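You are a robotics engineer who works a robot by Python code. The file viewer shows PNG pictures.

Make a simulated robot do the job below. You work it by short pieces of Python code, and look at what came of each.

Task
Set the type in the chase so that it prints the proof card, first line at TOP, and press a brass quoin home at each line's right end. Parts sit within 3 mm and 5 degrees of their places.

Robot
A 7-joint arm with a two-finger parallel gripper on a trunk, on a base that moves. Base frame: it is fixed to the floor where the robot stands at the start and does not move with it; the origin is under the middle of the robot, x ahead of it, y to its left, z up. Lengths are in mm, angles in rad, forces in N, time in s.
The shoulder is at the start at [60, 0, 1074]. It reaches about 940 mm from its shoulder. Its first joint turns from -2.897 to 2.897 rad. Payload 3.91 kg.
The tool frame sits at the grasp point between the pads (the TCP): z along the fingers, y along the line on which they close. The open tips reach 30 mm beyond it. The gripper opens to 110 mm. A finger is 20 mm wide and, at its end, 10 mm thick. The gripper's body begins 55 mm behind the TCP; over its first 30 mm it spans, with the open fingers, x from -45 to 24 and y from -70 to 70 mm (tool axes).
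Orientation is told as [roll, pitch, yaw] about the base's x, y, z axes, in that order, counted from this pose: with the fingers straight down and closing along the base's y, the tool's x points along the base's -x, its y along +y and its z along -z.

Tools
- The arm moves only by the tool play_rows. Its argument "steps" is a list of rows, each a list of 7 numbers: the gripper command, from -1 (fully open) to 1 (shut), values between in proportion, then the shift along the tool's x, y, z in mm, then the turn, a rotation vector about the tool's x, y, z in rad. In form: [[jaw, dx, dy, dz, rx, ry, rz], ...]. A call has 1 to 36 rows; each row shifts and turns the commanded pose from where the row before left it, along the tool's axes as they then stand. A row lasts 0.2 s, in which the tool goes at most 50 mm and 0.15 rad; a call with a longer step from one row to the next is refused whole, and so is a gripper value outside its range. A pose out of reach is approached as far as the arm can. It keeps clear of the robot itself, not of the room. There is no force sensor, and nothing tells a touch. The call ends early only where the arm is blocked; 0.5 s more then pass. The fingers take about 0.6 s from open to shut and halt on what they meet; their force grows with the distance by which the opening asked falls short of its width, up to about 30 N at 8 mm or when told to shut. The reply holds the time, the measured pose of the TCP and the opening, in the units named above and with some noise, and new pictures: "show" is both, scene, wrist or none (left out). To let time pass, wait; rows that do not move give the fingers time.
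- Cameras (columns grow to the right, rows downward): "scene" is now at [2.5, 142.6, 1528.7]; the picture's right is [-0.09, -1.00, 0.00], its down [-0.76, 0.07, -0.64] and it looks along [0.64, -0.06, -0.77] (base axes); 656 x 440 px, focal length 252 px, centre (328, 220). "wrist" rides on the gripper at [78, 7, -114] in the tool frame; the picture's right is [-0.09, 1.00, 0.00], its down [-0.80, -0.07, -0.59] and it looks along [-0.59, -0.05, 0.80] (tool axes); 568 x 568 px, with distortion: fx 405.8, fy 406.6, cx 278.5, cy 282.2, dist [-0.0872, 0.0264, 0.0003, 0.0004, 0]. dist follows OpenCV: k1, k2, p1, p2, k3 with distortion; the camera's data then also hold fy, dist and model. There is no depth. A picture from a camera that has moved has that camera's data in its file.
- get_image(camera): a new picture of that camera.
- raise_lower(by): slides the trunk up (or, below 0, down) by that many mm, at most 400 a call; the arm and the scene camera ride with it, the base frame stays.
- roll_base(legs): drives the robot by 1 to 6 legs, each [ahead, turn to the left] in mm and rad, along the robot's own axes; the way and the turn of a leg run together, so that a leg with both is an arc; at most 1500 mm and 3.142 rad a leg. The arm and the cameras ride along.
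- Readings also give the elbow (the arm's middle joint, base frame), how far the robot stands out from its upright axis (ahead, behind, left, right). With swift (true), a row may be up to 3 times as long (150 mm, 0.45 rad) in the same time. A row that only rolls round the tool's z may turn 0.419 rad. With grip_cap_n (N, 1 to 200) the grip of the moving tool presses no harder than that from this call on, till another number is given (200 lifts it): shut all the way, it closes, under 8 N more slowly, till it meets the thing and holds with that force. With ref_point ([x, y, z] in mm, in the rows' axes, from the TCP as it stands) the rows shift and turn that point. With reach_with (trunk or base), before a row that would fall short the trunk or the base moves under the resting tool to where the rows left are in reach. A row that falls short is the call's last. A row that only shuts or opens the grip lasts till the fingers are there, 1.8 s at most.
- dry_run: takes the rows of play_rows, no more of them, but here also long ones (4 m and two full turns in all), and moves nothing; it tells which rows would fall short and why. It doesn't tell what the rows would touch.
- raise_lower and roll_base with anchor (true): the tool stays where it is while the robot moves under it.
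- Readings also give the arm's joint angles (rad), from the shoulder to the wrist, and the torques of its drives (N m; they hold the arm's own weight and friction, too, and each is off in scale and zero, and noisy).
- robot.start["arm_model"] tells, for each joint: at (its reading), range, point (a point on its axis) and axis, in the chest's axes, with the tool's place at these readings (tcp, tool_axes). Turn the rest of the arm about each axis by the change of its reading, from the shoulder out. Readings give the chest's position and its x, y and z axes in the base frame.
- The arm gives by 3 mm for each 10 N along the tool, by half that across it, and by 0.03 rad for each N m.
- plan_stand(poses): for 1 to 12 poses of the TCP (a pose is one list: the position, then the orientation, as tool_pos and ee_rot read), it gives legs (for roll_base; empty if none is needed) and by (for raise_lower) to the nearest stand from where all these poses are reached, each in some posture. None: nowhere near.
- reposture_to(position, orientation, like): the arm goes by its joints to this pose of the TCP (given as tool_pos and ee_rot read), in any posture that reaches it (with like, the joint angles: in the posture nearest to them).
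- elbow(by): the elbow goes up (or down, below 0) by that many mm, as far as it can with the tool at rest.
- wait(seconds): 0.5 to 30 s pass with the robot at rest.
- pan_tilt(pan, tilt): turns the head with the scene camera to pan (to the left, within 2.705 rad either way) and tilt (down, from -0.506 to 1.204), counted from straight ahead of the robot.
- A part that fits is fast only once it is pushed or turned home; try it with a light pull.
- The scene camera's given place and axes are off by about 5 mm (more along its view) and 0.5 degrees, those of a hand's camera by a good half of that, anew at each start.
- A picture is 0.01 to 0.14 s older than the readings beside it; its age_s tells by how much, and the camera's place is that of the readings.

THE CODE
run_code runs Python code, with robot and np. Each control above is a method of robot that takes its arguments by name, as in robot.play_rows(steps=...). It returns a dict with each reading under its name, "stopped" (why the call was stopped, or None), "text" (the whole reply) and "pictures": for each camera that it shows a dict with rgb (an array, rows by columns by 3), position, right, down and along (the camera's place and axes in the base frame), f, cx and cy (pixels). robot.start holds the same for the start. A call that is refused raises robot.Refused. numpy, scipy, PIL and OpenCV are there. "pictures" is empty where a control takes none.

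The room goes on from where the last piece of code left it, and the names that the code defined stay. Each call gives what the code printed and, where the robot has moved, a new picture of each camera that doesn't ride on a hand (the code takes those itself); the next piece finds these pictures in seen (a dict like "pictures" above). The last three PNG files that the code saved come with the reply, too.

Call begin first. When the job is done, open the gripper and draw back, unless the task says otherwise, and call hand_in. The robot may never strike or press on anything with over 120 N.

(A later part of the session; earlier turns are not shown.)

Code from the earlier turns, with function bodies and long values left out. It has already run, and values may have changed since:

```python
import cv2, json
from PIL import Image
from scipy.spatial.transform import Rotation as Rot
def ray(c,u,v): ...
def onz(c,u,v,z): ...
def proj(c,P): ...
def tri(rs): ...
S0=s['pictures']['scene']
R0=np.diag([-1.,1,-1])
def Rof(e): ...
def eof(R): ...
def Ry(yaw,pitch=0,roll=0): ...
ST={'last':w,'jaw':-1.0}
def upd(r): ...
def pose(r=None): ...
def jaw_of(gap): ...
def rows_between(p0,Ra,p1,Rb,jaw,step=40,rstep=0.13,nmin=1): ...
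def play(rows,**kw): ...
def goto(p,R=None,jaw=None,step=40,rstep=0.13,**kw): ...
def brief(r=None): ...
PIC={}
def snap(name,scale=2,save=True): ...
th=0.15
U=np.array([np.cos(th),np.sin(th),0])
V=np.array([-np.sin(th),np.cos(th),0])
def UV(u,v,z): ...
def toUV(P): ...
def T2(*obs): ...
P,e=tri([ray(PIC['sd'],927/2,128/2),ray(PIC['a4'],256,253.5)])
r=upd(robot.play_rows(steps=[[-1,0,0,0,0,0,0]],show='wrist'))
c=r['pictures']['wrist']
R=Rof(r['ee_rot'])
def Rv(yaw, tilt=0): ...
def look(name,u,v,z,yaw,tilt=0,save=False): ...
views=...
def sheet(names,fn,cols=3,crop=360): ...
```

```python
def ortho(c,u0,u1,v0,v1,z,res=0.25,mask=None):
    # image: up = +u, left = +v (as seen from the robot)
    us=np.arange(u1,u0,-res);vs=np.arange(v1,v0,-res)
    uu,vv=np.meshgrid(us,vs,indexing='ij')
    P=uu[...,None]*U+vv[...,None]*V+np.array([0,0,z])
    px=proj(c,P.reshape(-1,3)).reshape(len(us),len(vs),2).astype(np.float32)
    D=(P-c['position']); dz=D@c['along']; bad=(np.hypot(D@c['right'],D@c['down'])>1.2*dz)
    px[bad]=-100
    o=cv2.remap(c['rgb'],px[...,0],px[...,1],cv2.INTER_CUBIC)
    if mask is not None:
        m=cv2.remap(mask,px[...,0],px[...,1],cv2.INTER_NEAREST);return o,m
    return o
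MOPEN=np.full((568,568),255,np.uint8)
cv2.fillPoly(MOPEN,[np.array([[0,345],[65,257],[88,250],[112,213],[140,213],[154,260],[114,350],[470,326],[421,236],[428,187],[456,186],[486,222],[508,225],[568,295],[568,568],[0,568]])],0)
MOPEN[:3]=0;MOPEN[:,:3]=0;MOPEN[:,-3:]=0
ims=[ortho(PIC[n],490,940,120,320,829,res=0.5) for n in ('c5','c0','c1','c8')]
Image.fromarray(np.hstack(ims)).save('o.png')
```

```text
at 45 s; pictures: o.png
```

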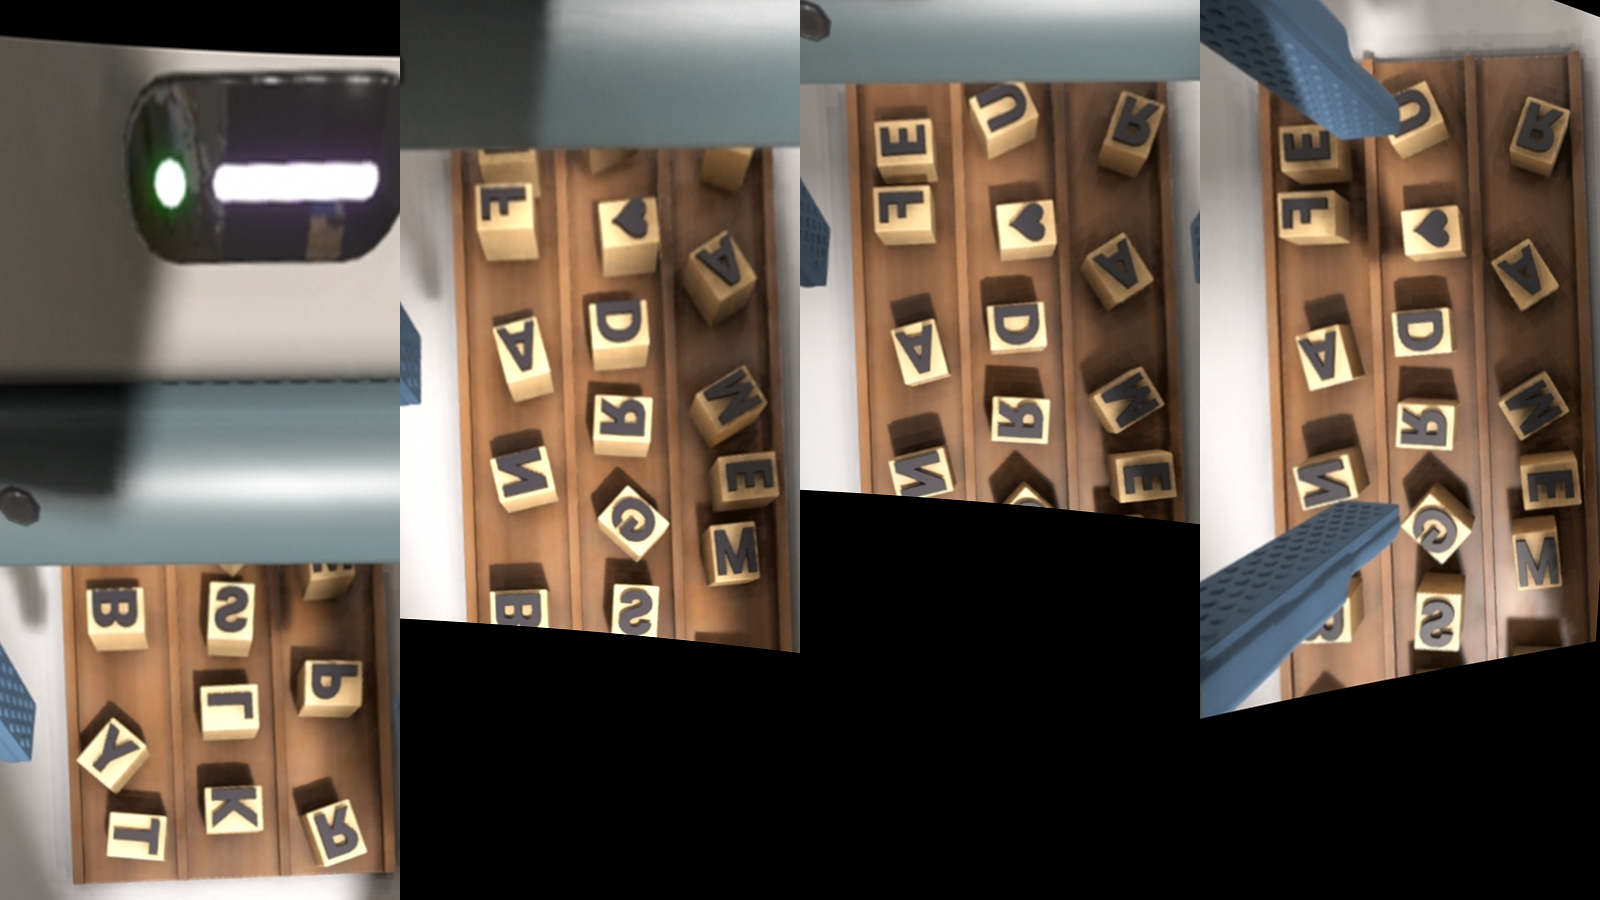

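```python
from scipy.optimize import least_squares
from scipy import ndimage as ndi
def o2uv(x,y): return (940-y*0.5,320-(x%400)*0.5)
G0={'E1':(903,137),'F':(900,205),'A1':(920,345),'N':(520,473),'B':(115,607),'Y':(112,753),'T':(135,835),
'U':(1003,108),'H':(1026,222),'D':(1016,324),'R1':(1020,421),'G':(633,520),'S':(232,608),'L':(230,707),'K':(234,807),
'R2':(1136,120),'A2':(1120,262),'M1':(1128,397),'E2':(1147,477),'M2':(735,552),'P':(335,680),'R3':(335,833)}
G0={k:np.array(o2uv(*v)) for k,v in G0.items()}
def glyphmask(o):
    f=cv2.GaussianBlur(o.astype(np.float32),(0,0),1)
    return (f[...,0]-f[...,2])/(f[...,0]+f[...,2]+10), f.mean(2)
def glyph_centroid(c,uv,z=829,res=0.25,R=19,mask=MOPEN):
    o,m=ortho(c,uv[0]-R,uv[0]+R,uv[1]-R,uv[1]+R,z,res,mask)
    ch,g=glyphmask(o)
    b=(ch<0.09)&(g<165)&(m>0)
    b=ndi.binary_opening(b,iterations=2)
    lab,n=ndi.label(b)
    if n==0: return None
    N=o.shape[0];yy,xx=np.mgrid[:o.shape[0],:o.shape[1]]
    cen=np.hypot(yy-N/2,xx-N/2)<8/res
    cnt=[(lab[cen]==i).sum() for i in range(1,n+1)]
    b=lab==(np.argmax(cnt)+1)
    if (ndi.binary_dilation(b,iterations=5)&(m==0)).any() or b[0].any() or b[-1].any() or b[:,0].any() or b[:,-1].any(): return None
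    y,x=ndi.center_of_mass(b)
    return np.array([uv[0]+R-y*res,uv[1]+R-x*res]),b.sum()*res*res
names=['c%d'%i for i in range(10)]+['a3']
OBS=[]
for k,uv in G0.items():
    L=[]
    for n in names:
        g=glyph_centroid(PIC[n],uv)
        if g is not None: L.append((n,*g))
    if not L: print(k,'none');continue
    med=np.median([l[2] for l in L])
    L=[l for l in L if abs(l[2]/med-1)<0.2]
    print(k,[(l[0],np.round(l[1]-uv,1).tolist(),int(l[2])) for l in L])
    for n,p,a in L: OBS.append((k,n,proj(PIC[n],UV(*p,829))[0]))
```

```text
E1 [('c1', [-3.5, 0.2], 126)]
F [('c0', [4.1, 0.4], 96), ('c1', [1.9, 1.4], 113), ('c2', [2.1, 1.5], 133), ('c3', [4.7, 0.5], 134), ('c8', [-1.3, -0.2], 114)]
A1 [('c0', [-0.1, 0.0], 136), ('c1', [-1.7, 1.1], 157), ('c2', [-1.6, 1.1], 179), ('c3', [0.9, 0.3], 153), ('c7', [-1.6, -2.0], 171), ('c8', [-5.2, -0.6], 156), ('a3', [-4.3, 1.3], 134)]
N [('c0', [0.7, -0.6], 255), ('c2', [-1.5, 0.2], 305), ('c3', [1.2, -0.6], 243), ('c4', [4.0, -0.0], 261), ('c7', [-1.5, -3.0], 260), ('c9', [0.9, 2.2], 263)]
B [('c3', [-1.1, -1.4], 277), ('c4', [1.5, -1.2], 249), ('c5', [0.6, 0.6], 224), ('c6', [-0.7, -2.2], 210), ('c7', [-3.3, -3.5], 269), ('c9', [-1.6, 1.3], 250)]
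Y [('c3', [0.9, -2.1], 162), ('c4', [2.6, -1.7], 148), ('c5', [2.0, -0.4], 116), ('c6', [1.5, -2.5], 140), ('c7', [-1.6, -4.9], 141), ('c9', [-0.4, 0.6], 151)]
T [('c4', [-0.5, -4.7], 157), ('c5', [-0.3, -3.2], 115), ('c6', [-2.0, -5.6], 137)]
U [('a3', [0.3, 0.1], 131)]
H [('c0', [2.1, -3.5], 144), ('c1', [-0.0, -2.1], 149), ('c2', [0.0, -2.0], 149), ('c8', [-3.1, -4.1], 151), ('a3', [-2.6, -1.8], 132)]
D [('c0', [3.3, -1.1], 203), ('c1', [0.8, -0.3], 204), ('c2', [0.5, -0.1], 191), ('c7', [0.7, -3.2], 221), ('c8', [-2.7, -2.0], 212), ('a3', [-1.7, 0.1], 178)]
R1 [('c0', [1.2, -1.9], 205), ('c1', [-0.4, -0.7], 226), ('c2', [-0.4, -0.6], 228), ('c3', [2.2, -1.8], 216), ('c6', [2.4, -2.3], 209), ('c7', [-0.5, -3.7], 238), ('c8', [-4.1, -2.3], 238), ('c9', [1.4, 1.1], 208), ('a3', [-3.0, -0.2], 200)]
G [('c0', [0.5, -0.5], 183), ('c3', [1.0, -0.4], 198), ('c4', [3.7, -0.3], 183), ('c6', [1.6, -0.8], 180), ('c7', [-1.7, -2.5], 221), ('c9', [0.7, 2.2], 185)]
S [('c3', [-1.7, -1.6], 203), ('c4', [0.8, -1.3], 166), ('c5', [0.1, 0.4], 148), ('c6', [-1.3, -2.1], 169), ('c7', [-3.9, -3.8], 208), ('c9', [-2.4, 1.0], 178)]
L [('c4', [3.7, -3.7], 111), ('c5', [3.5, -1.4], 91), ('c6', [2.1, -4.1], 105), ('c9', [1.0, -0.8], 114)]
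K [('c4', [1.8, -1.7], 234), ('c5', [2.3, 0.1], 193), ('c6', [0.5, -2.5], 222)]
R2 [('c1', [-2.0, 1.5], 184), ('c2', [-1.3, 1.7], 201), ('c8', [-4.5, -0.6], 220), ('a3', [-4.6, 1.8], 159)]
A2 [('c0', [0.1, -1.4], 147), ('c1', [-1.8, 0.1], 142), ('c2', [-1.6, 0.3], 145), ('c8', [-4.9, -1.9], 149), ('a3', [-4.5, 0.6], 120)]
M1 [('c0', [0.5, -2.2], 201), ('c1', [-1.4, -0.9], 220), ('c2', [-1.7, -1.0], 226), ('c3', [0.9, -1.5], 181), ('c8', [-4.9, -2.9], 225), ('a3', [-3.6, -0.1], 187)]
E2 [('c0', [2.8, -1.0], 142), ('c1', [1.1, 0.5], 156), ('c4', [5.4, -0.2], 137), ('c6', [4.0, -1.5], 155), ('c7', [0.8, -2.6], 176), ('c8', [-2.6, -1.4], 148)]
M2 [('c0', [0.4, -0.1], 217), ('c2', [-1.1, 0.1], 234), ('c3', [1.4, 0.0], 230), ('c4', [3.3, -0.8], 235), ('c6', [1.8, -0.6], 206), ('c7', [-1.3, -2.2], 261), ('c8', [-5.0, -0.6], 240), ('c9', [0.6, 2.3], 217)]
P [('c4', [1.3, 1.0], 155), ('c5', [1.2, 2.5], 154), ('c6', [-0.1, -0.0], 186)]
R3 [('c5', [-0.9, -0.7], 228)]
at 45 s; pictures: none, as the robot has not moved
```

```python
keys=sorted(set(o[0] for o in OBS))
def camR(c): return np.stack([c['right'],c['down'],c['along']],1)
def mkcam(c,p,R):
    d=dict(c);d['position']=p;d['right'],d['down'],d['along']=R.T;return d
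def orth(R):
    u,s,vt=np.linalg.svd(R);return u@vt
MP=np.mean([Rof(PIC[n]['ee_rot']).T@(PIC[n]['position']-PIC[n]['tool_pos']) for n in names],0)
MR=orth(np.mean([Rof(PIC[n]['ee_rot']).T@camR(PIC[n]) for n in names],0))
print(MP,np.round(MR,4).tolist())
def basepose(c,mode):
    if mode=='cam': return np.array(c['position']),orth(camR(c))
    R=Rof(c['ee_rot']);p=np.array(c['tool_pos'])+R@MP;R=R@MR
    if mode=='tool': return p,R
    return (p+c['position'])/2,orth(R+camR(c))
def BA(mode,sp=0.7,sr=0.002):
    def unpack(x):
        return x[:3],x[3:6],x[6],x[7:7+2*len(keys)].reshape(-1,2),x[7+2*len(keys):].reshape(-1,6)
    def res(x):
        dp,dr,z,pts,E=unpack(x);out=[]
        cams={}
        for i,n in enumerate(names):
            p,R=basepose(PIC[n],mode)
            cams[n]=mkcam(PIC[n],p+R@dp+E[i,:3],Rot.from_rotvec(E[i,3:]).as_matrix()@R@Rot.from_rotvec(dr).as_matrix())
        for k,n,px in OBS:
            out+=list((proj(cams[n],UV(*pts[keys.index(k)],z))[0]-px)/0.6)
        return np.r_[out,(E[:,:3]/sp).ravel(),(E[:,3:]/sr).ravel(),dp/4,dr/0.008]
    x0=np.r_[np.zeros(6),829,np.ravel([G0[k] for k in keys]),np.zeros(6*len(names))]
    s=least_squares(res,x0,loss='soft_l1',x_scale='jac')
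    dp,dr,z,pts,E=unpack(s.x)
    print(mode,'cost',s.cost,'dp',dp,'dr mrad',dr*1e3,'z',z,'rms px',np.std(s.fun[:2*len(OBS)])*.6)
    print(np.c_[E[:,:3],E[:,3:]*1e3])
    return unpack(s.x)
RB={m:BA(m) for m in('cam','tool','avg')}
```

```text
[  78.14    6.95 -114.02] [[-0.0885, -0.8012, -0.5919], [0.9961, -0.0712, -0.0526], [-0.0, -0.5942, 0.8043]]
cam cost 22.47322155394418 dp [-1.52 -0.93  3.89] dr mrad [-3.42 -0.77  2.07] z 831.3749454820725 rms px 0.23365921720762745
[[-0.73  0.81 -0.38  1.13  2.17  0.95]
 [-1.26 -0.02  0.67 -0.24  0.83 -0.44]
 [ 0.08 -0.56  0.16 -0.88 -0.62 -1.5 ]
 [ 0.15 -0.13  0.22 -0.29 -0.24  0.12]
 [ 0.26  0.11 -0.92  0.2  -0.28  1.03]
 [ 0.01 -0.19  0.15 -0.24 -0.04 -0.54]
 [-0.82  0.23 -0.12  0.4   0.8   0.54]
 [ 0.15  0.25  0.2   0.55 -0.17 -0.37]
 [ 0.54  0.19 -0.13  0.27 -0.87  0.4 ]
 [ 0.35 -0.91 -0.02 -1.28 -0.35 -0.38]
 [ 0.31  0.04 -0.03  0.15 -0.58  0.12]]
tool cost 21.849361026459256 dp [-1.34 -0.57  4.18] dr mrad [-2.8   0.12  2.53] z 831.6713913354738 rms px 0.23826900427071476
[[-0.21  0.24  0.04  0.41  0.34  1.05]
 [-0.42  0.62  0.14  0.83  0.49 -0.45]
 [-0.32 -0.52 -1.32 -0.04 -0.04 -3.53]
 [-0.02 -0.06 -0.11 -0.05 -0.21 -0.24]
 [-0.18 -0.01 -0.62 -0.02  0.59  0.64]
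 [-0.29 -0.25 -0.41 -0.5   1.04  0.01]
 [ 0.1   0.11  0.35  0.54 -0.61 -0.02]
 [ 0.43 -0.61  0.05 -0.89 -0.76  0.22]
 [ 0.08  0.12  0.4   0.29 -0.08  0.77]
 [ 0.41  0.28  0.55  0.43 -0.8  -0.37]
 [ 0.5   0.01  0.25  0.01 -1.62  0.08]]
avg cost 19.566105227537737 dp [-1.42 -0.77  4.02] dr mrad [-3.12 -0.35  2.46] z 831.5670034650083 rms px 0.23436532591341291
[[-0.46  0.51 -0.17  0.81  1.12  1.04]
 [-0.79  0.28  0.41  0.34  0.7  -0.43]
 [-0.12 -0.58 -0.47 -0.33 -0.3  -2.44]
 [ 0.06 -0.1   0.07 -0.17 -0.24 -0.04]
 [ 0.05  0.05 -0.76  0.09  0.13  0.84]
 [-0.11 -0.2  -0.12 -0.34  0.42 -0.24]
 [-0.29  0.21  0.12  0.56  0.16  0.29]
 [ 0.29 -0.13  0.13 -0.16 -0.48 -0.07]
 [ 0.32  0.17  0.15  0.33 -0.54  0.57]
 [ 0.42 -0.26  0.26 -0.5  -0.66 -0.42]
 [ 0.43  0.02  0.12  0.05 -1.13  0.1 ]]
at 45 s; pictures: none, as the robot has not moved
```

```python
DP,DR=RB['avg'][0],RB['avg'][1]
def cal(c):
    p,R=basepose(c,'avg');return mkcam(c,p+R@DP,R@Rot.from_rotvec(DR).as_matrix())
def toolcam():  # camera in tool frame
    return mkcam(PIC['c0'],MP+MR@DP,MR@Rot.from_rotvec(DR).as_matrix())
TC=toolcam();print(TC['position'])
print(proj(TC,np.array([[10,-55,30],[-10,-55,30],[10,55,30],[-10,55,30.]]))*2+.5)
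print(proj(mkcam(TC,MP,MR),np.array([[10,-55,30],[-10,-55,30],[10,55,30],[-10,55,30.]]))*2+.5)
goto(UV(600,150,960),Rv(0))
views=[('d0',600,-40,960,0.2,0.15),('d1',610,-50,940,-1.3,0.1),('d2',610,-30,940,1.6,0.1),('d3',580,-40,980,2.6,0.0)]
for v in views: look(*v)
goto(UV(600,-40,980),Rv(0.2))
sheet([v[0] for v in views],'sheet.png',cols=2)
```

```text
[  76.49    5.38 -110.32]
[[277.63 429.75]
 [305.18 515.87]
 [853.03 381.56]
 [841.4  473.98]]
[[277.7  431.11]
 [304.32 515.26]
 [838.18 385.41]
 [827.69 475.53]]
d0 [601.54 -38.22 961.7 ] [-0.001, 0.145, 0.349] [0.01, 0.262, -0.157, 2.285, -0.019, 0.733, -0.354]
d1 [609.64 -51.58 937.9 ] [-0.003, 0.103, -1.145] [-0.065, 0.323, -0.375, 2.313, 0.353, 0.618, 0.695]
d2 [608.63 -30.8  939.5 ] [-0.001, 0.106, 1.748] [0.22, 0.265, 0.141, 2.37, -0.291, 0.515, -1.436]
d3 [580.57 -38.49 980.3 ] [-0.004, -0.001, 2.747] [0.562, 0.12, 0.38, 2.405, -0.07, 0.627, -2.733]
at 64 s; pictures: scene, sheet.png
```

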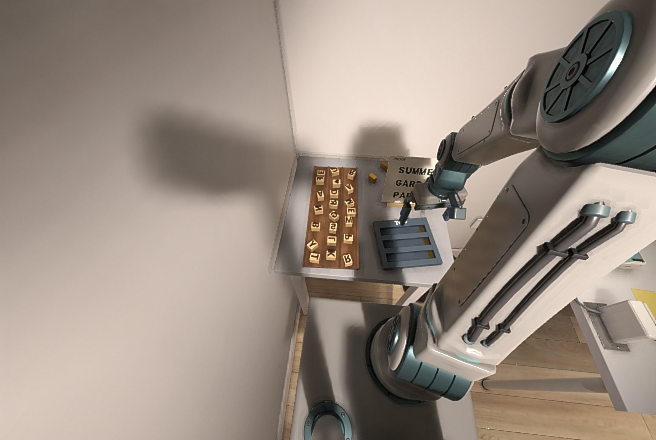

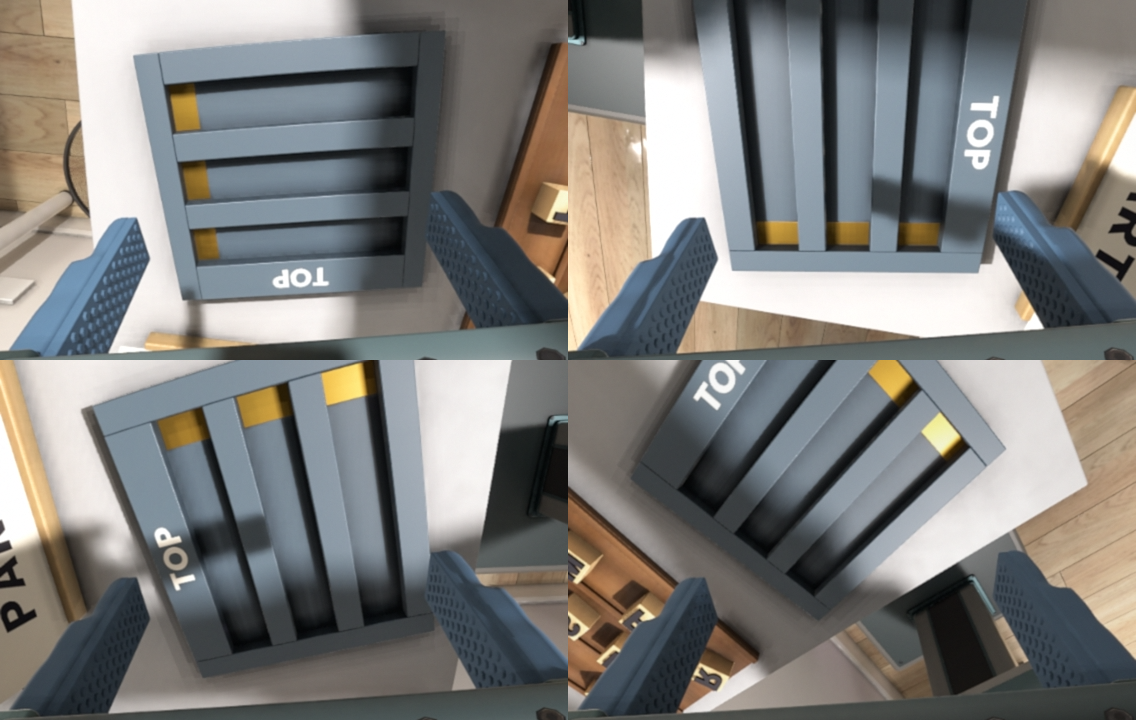

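```python
ims=[ortho(cal(PIC[n]),490,730,-170,90,823,res=0.33) for n in ('d0','d1','d2','d3')]
Image.fromarray(np.vstack([np.hstack(ims[:2]),np.hstack(ims[2:])])).save('o.png');print(ims[0].shape)
Image.fromarray(PIC['d0']['rgb'][20:320,120:470]).resize((1400,1200),Image.BICUBIC).save('d0.png')
Image.fromarray(PIC['d1']['rgb'][0:300,120:470]).resize((1400,1200),Image.BICUBIC).save('d1.png')
```

```text
(728, 788, 3)
at 64 s; pictures: o.png, d0.png, d1.png
```

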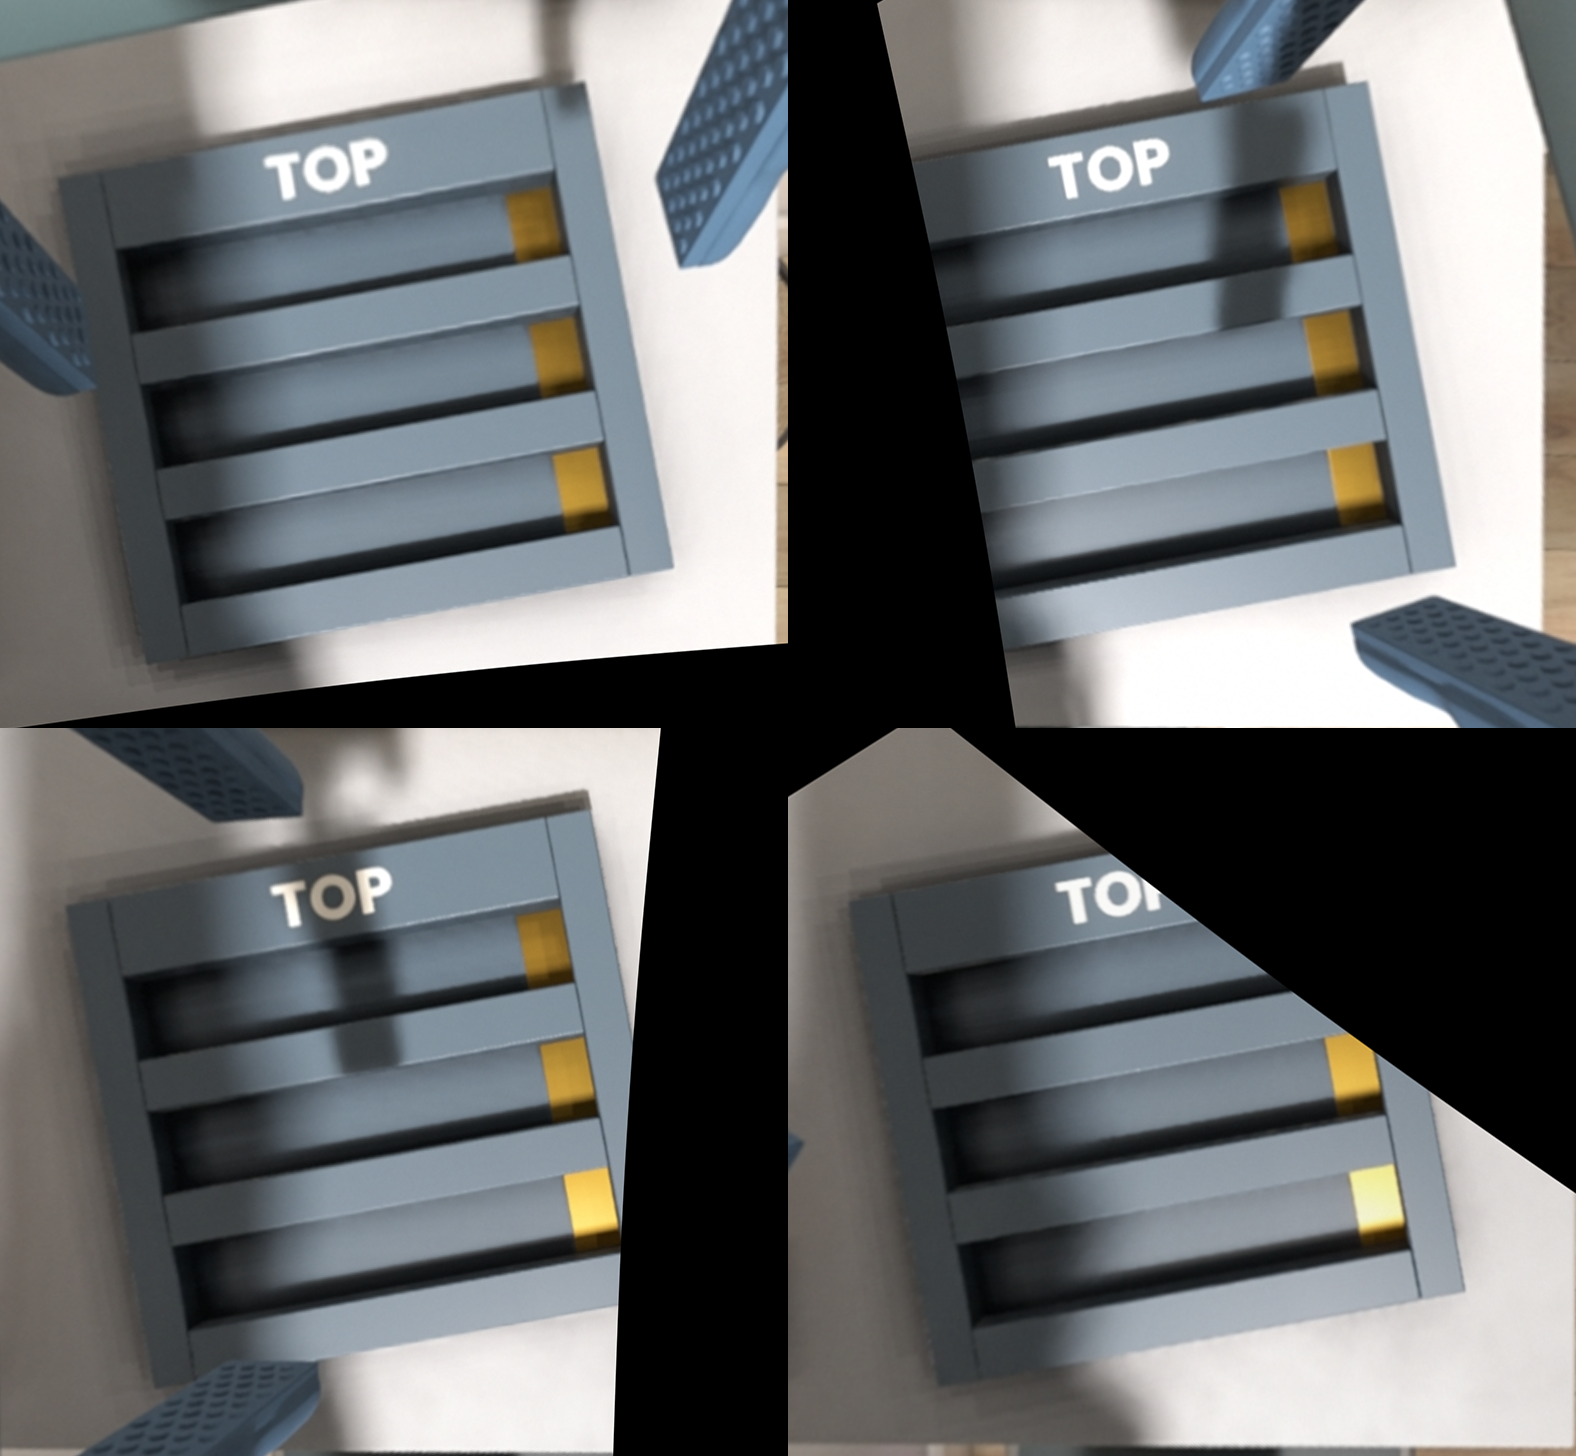

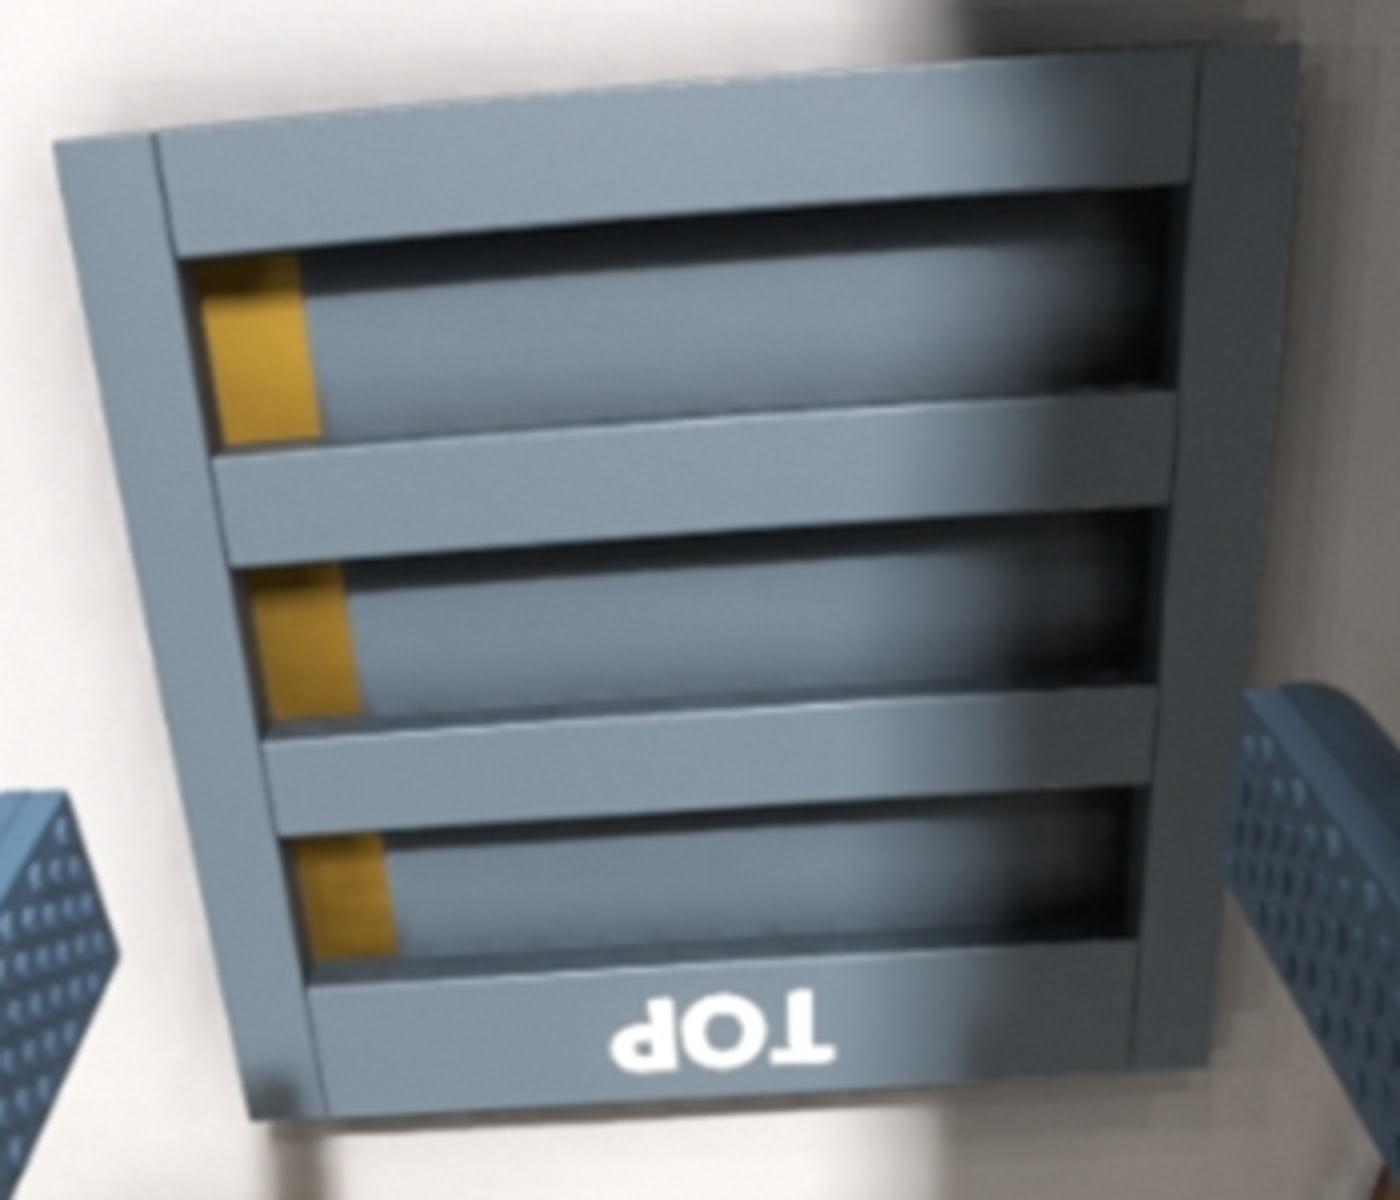

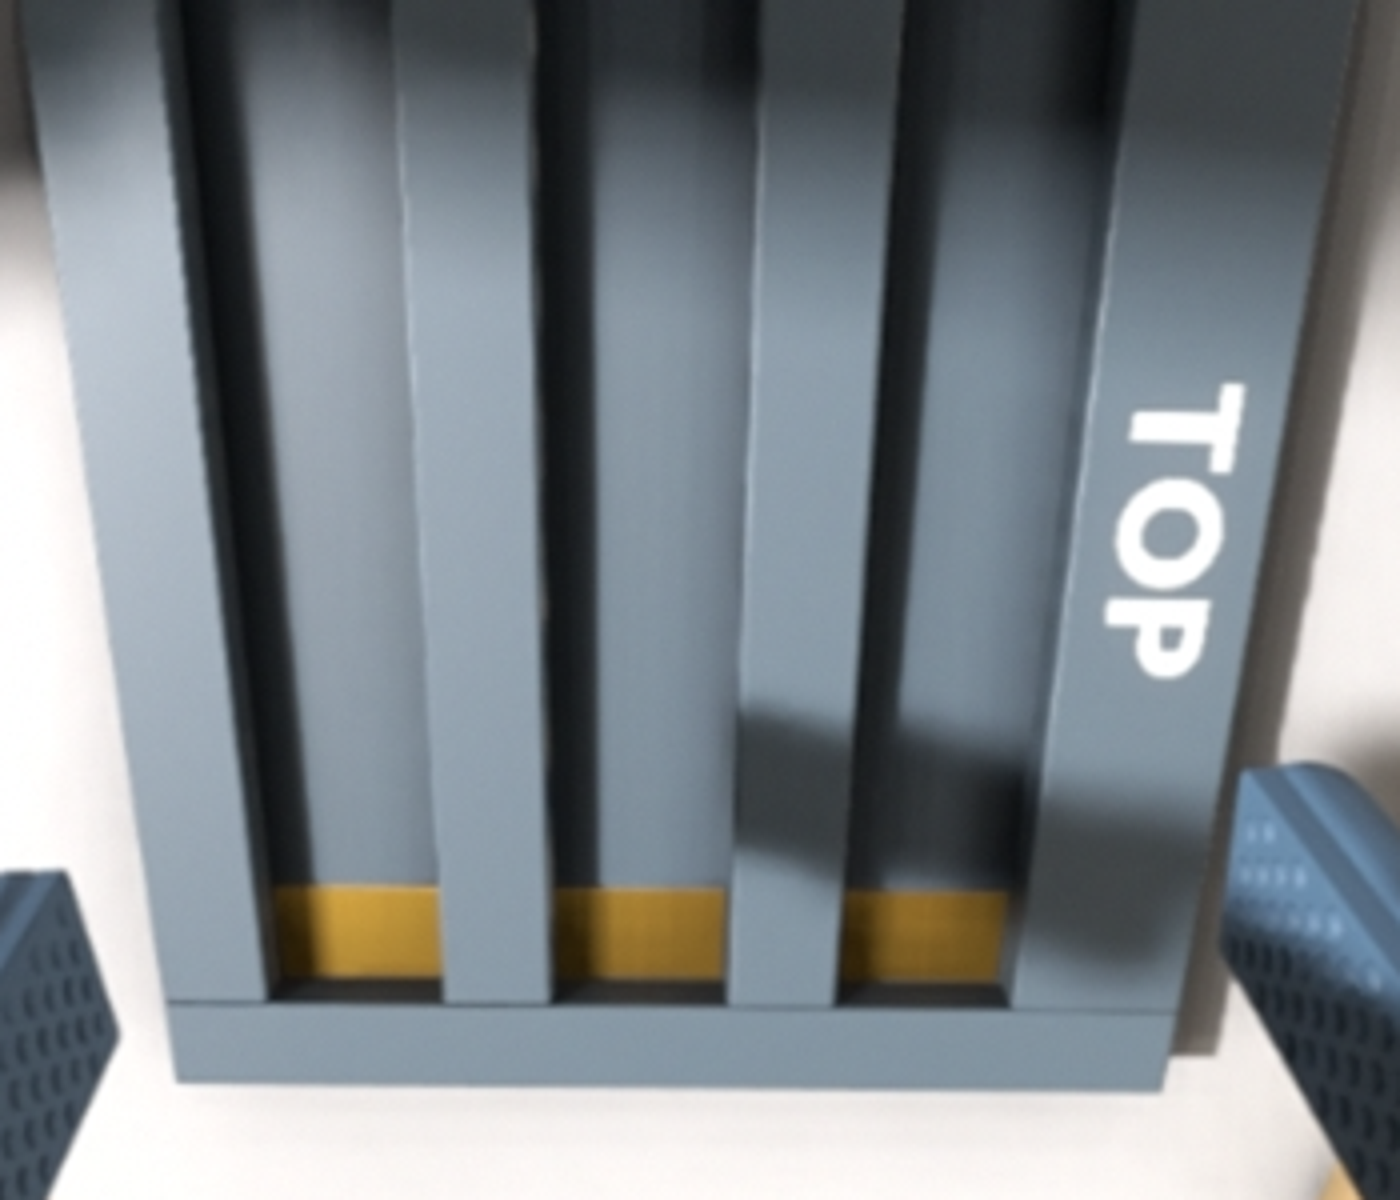

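```python
def o2px(n,x,y,z=823):
    return proj(cal(PIC[n]),UV(730-(y%728)*.33,90-(x%788)*.33,z))[0]
def z4(x,y): return np.array([120+(x+.5)/4-.5,(y+.5)/4-.5])
# chase coords: a = along the line from the left end to the right, b = towards TOP; origin: middle line, left end
def cpt(par,name):
    u0,v0,ang,z,L,Wd,pitch,end,top,bot=par
    side,row,edge=name
    a={'L':0,'R':L,'LL':-end,'RR':L+end}[side]
    if row=='T': b=pitch+Wd/2+top
    elif row=='B': b=-pitch-Wd/2-bot
    else: b=(1-row)*pitch+edge*Wd/2
    return UV(u0+a*np.sin(ang)+b*np.cos(ang),v0-a*np.cos(ang)+b*np.sin(ang),z)
CO=[]
for nm,p in {('RR','B',0):(54,141),('R','B',0):(152,131),('R',2,-1):(178,259),('R',2,1):(212,457),('R',1,-1):(231,569),('R',1,1):(263,741),('R',0,-1):(279,837),('R',0,1):(307,986),('R','T',0):(329,1116),('RR','T',0):(250,1120),('L',2,-1):(1191,183),('L',2,1):(1177,388),('L',1,-1):(1169,504),('L',1,1):(1157,685),('L',0,-1):(1150,784),('L',0,1):(1139,938),('LL','T',0):(1208,1066),('LL','B',0):(1299,43)}.items():
    CO.append(('d0',nm,z4(*p)+[0,20]))
for nm,p in {('RR','B',0):(176,1081),('R','B',0):(166,1001),('R',2,-1):(269,1002),('R',2,1):(443,1003),('R',1,-1):(553,1005),('R',1,1):(727,1006),('R',0,-1):(835,1007),('R',0,1):(1010,1009),('RR','T',0):(1162,1092),('R','T',0):(1175,1014)}.items():
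    CO.append(('d1',nm,z4(*p)))
for nm,p in {('R',0,1):(559,899),('R',0,-1):(575,982),('R',1,1):(585,1034),('R',1,-1):(600,1118),('R',2,1):(609,1168),('L',0,1):(124,977),('L',0,-1):(139,1061),('L',1,1):(148,1112),('L',1,-1):(164,1197),('L',2,1):(173,1246),('L',2,-1):(189,1332),('LL','T',0):(67,907),('RR','T',0):(590,811)}.items():
    CO.append(('d2',nm,o2px('d2',*p)))
for nm,p in {('RR','B',0):(1465,1291),('R','B',0):(1420,1298),('R',2,-1):(1411,1250),('R',2,1):(1395,1164),('R',1,-1):(1386,1114),('L',0,1):(907,974),('L',0,-1):(923,1057),('L',1,1):(932,1109),('L',1,-1):(947,1193),('L',2,1):(957,1244),('L',2,-1):(971,1330),('LL','B',0):(938,1385)}.items():
    CO.append(('d3',nm,o2px('d3',*p)))
dn=['d0','d1','d2','d3']
def res(x):
    E=x[10:].reshape(-1,6);out=[]
    for n,nm,px in CO:
        c=cal(PIC[n]);e=E[dn.index(n)];c=mkcam(c,c['position']+e[:3],Rot.from_rotvec(e[3:]).as_matrix()@camR(c))
        out+=list((proj(c,cpt(x[:10],nm))[0]-px)/0.4)
    return np.r_[out,(E[:,:3]/0.5).ravel(),(E[:,3:]/0.0015).ravel()]
s=least_squares(res,np.r_[590,40,0.18,823,147,28.5,45,14,24,17,np.zeros(24)],x_scale='jac')
CH=s.x[:10].copy();print(np.round(CH,3).tolist(),np.std(s.fun[:2*len(CO)])*.4);print(s.x[10:].reshape(-1,6)*[1,1,1,1e3,1e3,1e3])
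def CP(a,b,z): 
    u0,v0,ang=CH[:3];return UV(u0+a*np.sin(ang)+b*np.cos(ang),v0-a*np.cos(ang)+b*np.sin(ang),z)
def toC(P):
    q=toUV(np.asarray(P));u0,v0,ang=CH[:3];du=q[...,0]-u0;dv=q[...,1]-v0
    return np.stack([du*np.sin(ang)-dv*np.cos(ang),du*np.cos(ang)+dv*np.sin(ang),q[...,2]],-1)
for z in (815,813,811):
    print(z,[toC(onz(cal(PIC['d1']),*z4(*p),z)) for p in [(360,979),(640,981),(920,983),(360,885),(640,887)]],[toC(onz(cal(PIC['d0']),*(z4(*p)+[0,20]),z)) for p in [(223,447),(322,437),(314,960),(398,956)]])
P,e=tri([ray(cal(PIC['d0']),*o2px('d0',505,195)),ray(cal(PIC['d1']),*o2px('d1',1279,186)),ray(cal(PIC['d2']),*o2px('d2',516,915))]);print(toC(P),e)
P,e=tri([ray(cal(PIC['d3']),1087-568,483-360),ray(cal(PIC['a1']),68,48)]);print('table corner',toUV(P),e)
```

```text
[589.383, 42.949, 0.18, 816.83, 150.466, 28.995, 46.514, 15.156, 27.334, 17.31] 0.31702980951860715
[[-0.47 -0.24 -0.2  -0.33  0.91 -0.85]
 [-0.01 -0.21 -0.17 -0.35  0.38  0.44]
 [ 0.39  0.35  0.44  1.4  -0.61  0.5 ]
 [ 0.09  0.1  -0.07  0.31  0.1  -0.49]]
815 [array([146.85, -45.79, 815.  ]), array([146.78,   0.22, 815.  ]), array([146.57,  46.08, 815.  ]), array([130.33, -44.5 , 815.  ]), array([130.33,   0.11, 815.  ])] [array([148.74, -32.22, 815.  ]), array([132.77, -32.43, 815.  ]), array([148.42,  57.56, 815.  ]), array([132.93,  57.78, 815.  ])]
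813 [array([147.8 , -46.18, 813.  ]), array([147.74,   0.21, 813.  ]), array([147.53,  46.45, 813.  ]), array([131.14, -44.88, 813.  ]), array([131.14,   0.09, 813.  ])] [array([149.27, -31.99, 813.  ]), array([133.18, -32.2 , 813.  ]), array([148.95,  58.47, 813.  ]), array([133.35,  58.7 , 813.  ])]
811 [array([148.76, -46.58, 811.  ]), array([148.69,   0.2 , 811.  ]), array([148.48,  46.82, 811.  ]), array([131.96, -45.26, 811.  ]), array([131.96,   0.08, 811.  ])] [array([149.81, -31.75, 811.  ]), array([133.6 , -31.96, 811.  ]), array([149.48,  59.37, 811.  ]), array([133.76,  59.61, 811.  ])]
[134.98  61.45 804.69] [0.45127103224192266, 0.3769689737850641, 0.7546411345327518]
table corner [ 478.35 -177.81  795.6 ] [0.0742344248867644, 0.07423442488669935]
at 64 s; pictures: none, as the robot has not moved
```

```python
GP={k:RB['avg'][3][keys.index(k)] for k in keys}
def crop(n,P,r=45,sc=6):
    c=cal(PIC[n]);x,y=np.round(proj(c,P)[0]).astype(int)
    im=cv2.copyMakeBorder(c['rgb'],r,r,r,r,cv2.BORDER_CONSTANT)[y:y+2*r,x:x+2*r]
    print(n,'crop origin',x-r,y-r)
    return cv2.resize(im,None,fx=sc,fy=sc,interpolation=cv2.INTER_CUBIC)
rows=[np.hstack([crop(n,UV(*GP[k],825),45,6) for n in ns]) for k,ns in (('B',('c9','c4','c3')),('L',('c9','c6','c5')),('R1',('c1','c8','c7')))]
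Image.fromarray(np.vstack(rows)).save('z.png')
```

```text
c9 crop origin 320 134
c4 crop origin 319 29
c3 crop origin 129 98
c9 crop origin 233 14
c6 crop origin 245 78
c5 crop origin 225 202
c1 crop origin 218 37
c8 crop origin 322 129
c7 crop origin 204 56
at 64 s; pictures: z.png
```

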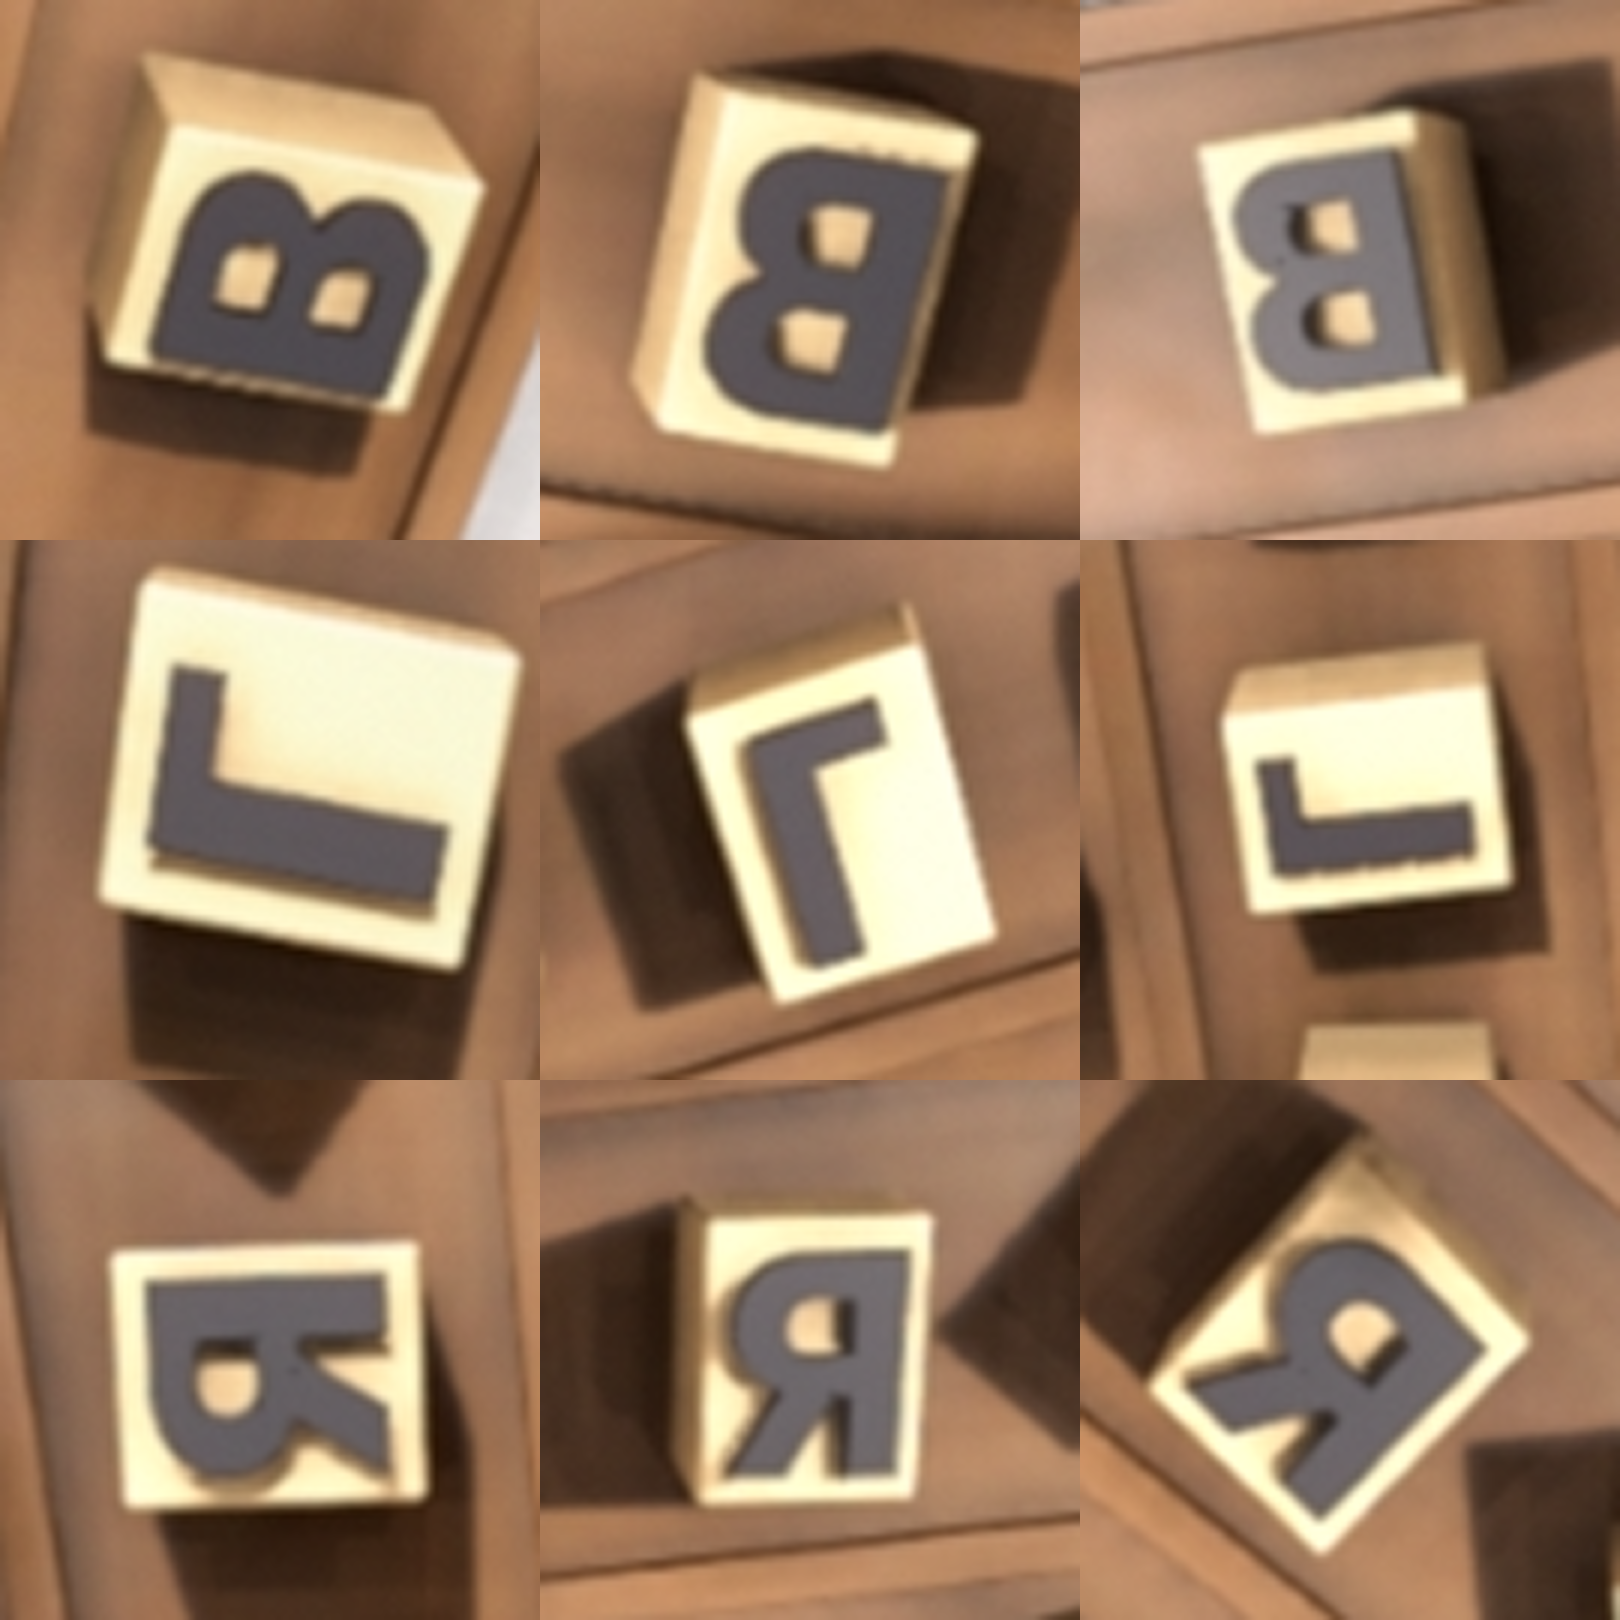

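```python
ORG={(0,0):('c9',320,134),(0,1):('c4',319,29),(0,2):('c3',129,98),(1,0):('c9',233,14),(1,1):('c6',245,78),(1,2):('c5',225,202),(2,0):('c1',218,37),(2,1):('c8',322,129),(2,2):('c7',204,56)}
EV=RB['avg'][4]
def calBA(n):
    c=cal(PIC[n]);e=EV[names.index(n)];return mkcam(c,c['position']+e[:3],Rot.from_rotvec(e[3:]).as_matrix()@camR(c))
def zr(x,y):
    n,ox,oy=ORG[(y//540,x//540)];return ray(calBA(n),ox+(x%540+.5)/6-.5,oy+(y%540+.5)/6-.5)
def T3(*p):
    P,e=tri([zr(*q) for q in p]);return toUV(P),np.round(e,2)
Bc=[T3((485,186),(728,90),(1198,150)),T3((408,412),(979,131),(1414,111)),T3((106,357),(891,467),(1463,402)),T3((171,124),(660,428),(1257,435))]
Lc=[T3((521,657),(997,936),(1483,686)),T3((459,970),(778,1003),(1512,885)),T3((99,900),(686,719),(1250,913)),T3((145,584),(919,644),(1223,716))]
Rc=[T3((111,1252),(933,1213),(1531,1340)),T3((418,1242),(913,1498),(1322,1555)),T3((429,1499),(700,1502),(1148,1386))]
for C in (Bc,Lc,Rc):
    for c in C:print(c)
    print([np.linalg.norm(C[i][0]-C[i-1][0]).round(2) for i in range(len(C))])
print('bottom',T3((427,104),(697,73)),T3((143,52),(631,381)))
print('glyph top',T3((447,826),(864,953),(1471,804)),T3((173,665),(876,698),(1257,763)))
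for z in (829,830):
  for y0,pts in ((0,[(521,657),(459,970),(99,900),(145,584)]),(0,[(111,1252),(418,1242),(429,1499),(125,1509)])):
    Q=[]
    for p in pts:
        o,d=zr(*p);Q.append(o+d*(z-o[2])/d[2])
    print(z,[np.linalg.norm(Q[i]-Q[i-1]).round(2) for i in range(4)])
```

```text
(array([623.92, 273.38, 829.3 ]), array([0.21, 0.09, 0.27]))
(array([645.64, 274.58, 829.05]), array([0.31, 0.14, 0.26]))
(array([646.49, 246.6 , 829.33]), array([0.21, 0.26, 0.17]))
(array([625.05, 245.73, 829.11]), array([0.15, 0.19, 0.05]))
[np.float64(27.67), np.float64(21.76), np.float64(27.99), np.float64(21.45)]
(array([575.64, 217.04, 829.66]), array([0.22, 0.07, 0.17]))
(array([597.5 , 218.27, 829.08]), array([0.12, 0.25, 0.16]))
(array([598.47, 190.28, 829.76]), array([0.04, 0.1 , 0.13]))
(array([576.91, 189.7 , 828.82]), array([0.21, 0.09, 0.14]))
[np.float64(27.39), np.float64(21.9), np.float64(28.01), np.float64(21.59)]
(array([718.76, 195.74, 828.99]), array([0.05, 0.12, 0.09]))
(array([720.41, 223.53, 829.15]), array([0.03, 0.11, 0.11]))
(array([742.09, 222.71, 827.79]), array([0.37, 0.33, 0.16]))
[np.float64(35.68), np.float64(27.84), np.float64(21.74)]
bottom (array([623.97, 273.13, 808.6 ]), array([0.21, 0.21])) (array([624.9 , 245.93, 809.16]), array([0.05, 0.05]))
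glyph top (array([587.85, 214.78, 830.98]), array([0.16, 0.28, 0.13])) (array([581.61, 192.81, 830.75]), array([0.04, 0.02, 0.02]))
829 [np.float64(27.51), np.float64(21.81), np.float64(27.98), np.float64(21.51)]
829 [np.float64(22.04), np.float64(27.79), np.float64(21.96), np.float64(28.48)]
830 [np.float64(27.37), np.float64(21.71), np.float64(27.84), np.float64(21.41)]
830 [np.float64(21.95), np.float64(27.68), np.float64(21.87), np.float64(28.36)]
at 64 s; pictures: none, as the robot has not moved
```

```python
goto(UV(640,120,1030),Rv(0))
goto(UV(800,160,1030),Rv(-1.57))
look('e0',865,140,920,-1.57,0)
look('e1',830,130,930,-0.6,0)
goto(UV(840,140,1030),Rv(-1.57))
look('e2',870,-30,1030,-1.57,0)
goto(UV(820,-30,1040),Rv(0))
look('e3',870,-30,1030,1.57,0)
sheet(['e0','e1','e2','e3'],'sheet.png',cols=2)
im=Image.open('sheet.png');im.resize((int(im.width*1.5),int(im.height*1.5)),Image.BICUBIC).save('sheet.png')
```

```text
e0 [865.51 139.83 919.2 ] [0.007, 0.007, -1.415] [-0.244, 0.813, -0.077, 1.412, 0.077, 0.911, 1.703]
e1 [829.26 130.14 930.4 ] [0.002, 0.002, -0.454] [-0.096, 0.723, 0.14, 1.564, -0.12, 0.864, 0.876]
e2 [ 868.49  -30.53 1030.1 ] [0.0, 0.001, -1.416] [0.023, 0.679, -0.103, 1.325, 0.07, 1.143, 1.426]
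e3 [ 868.71  -31.07 1030.2 ] [0.0, 0.0, 1.721] [0.426, 0.737, 0.574, 1.337, -0.405, 1.187, -1.398]
at 83 s; pictures: scene, sheet.png
```

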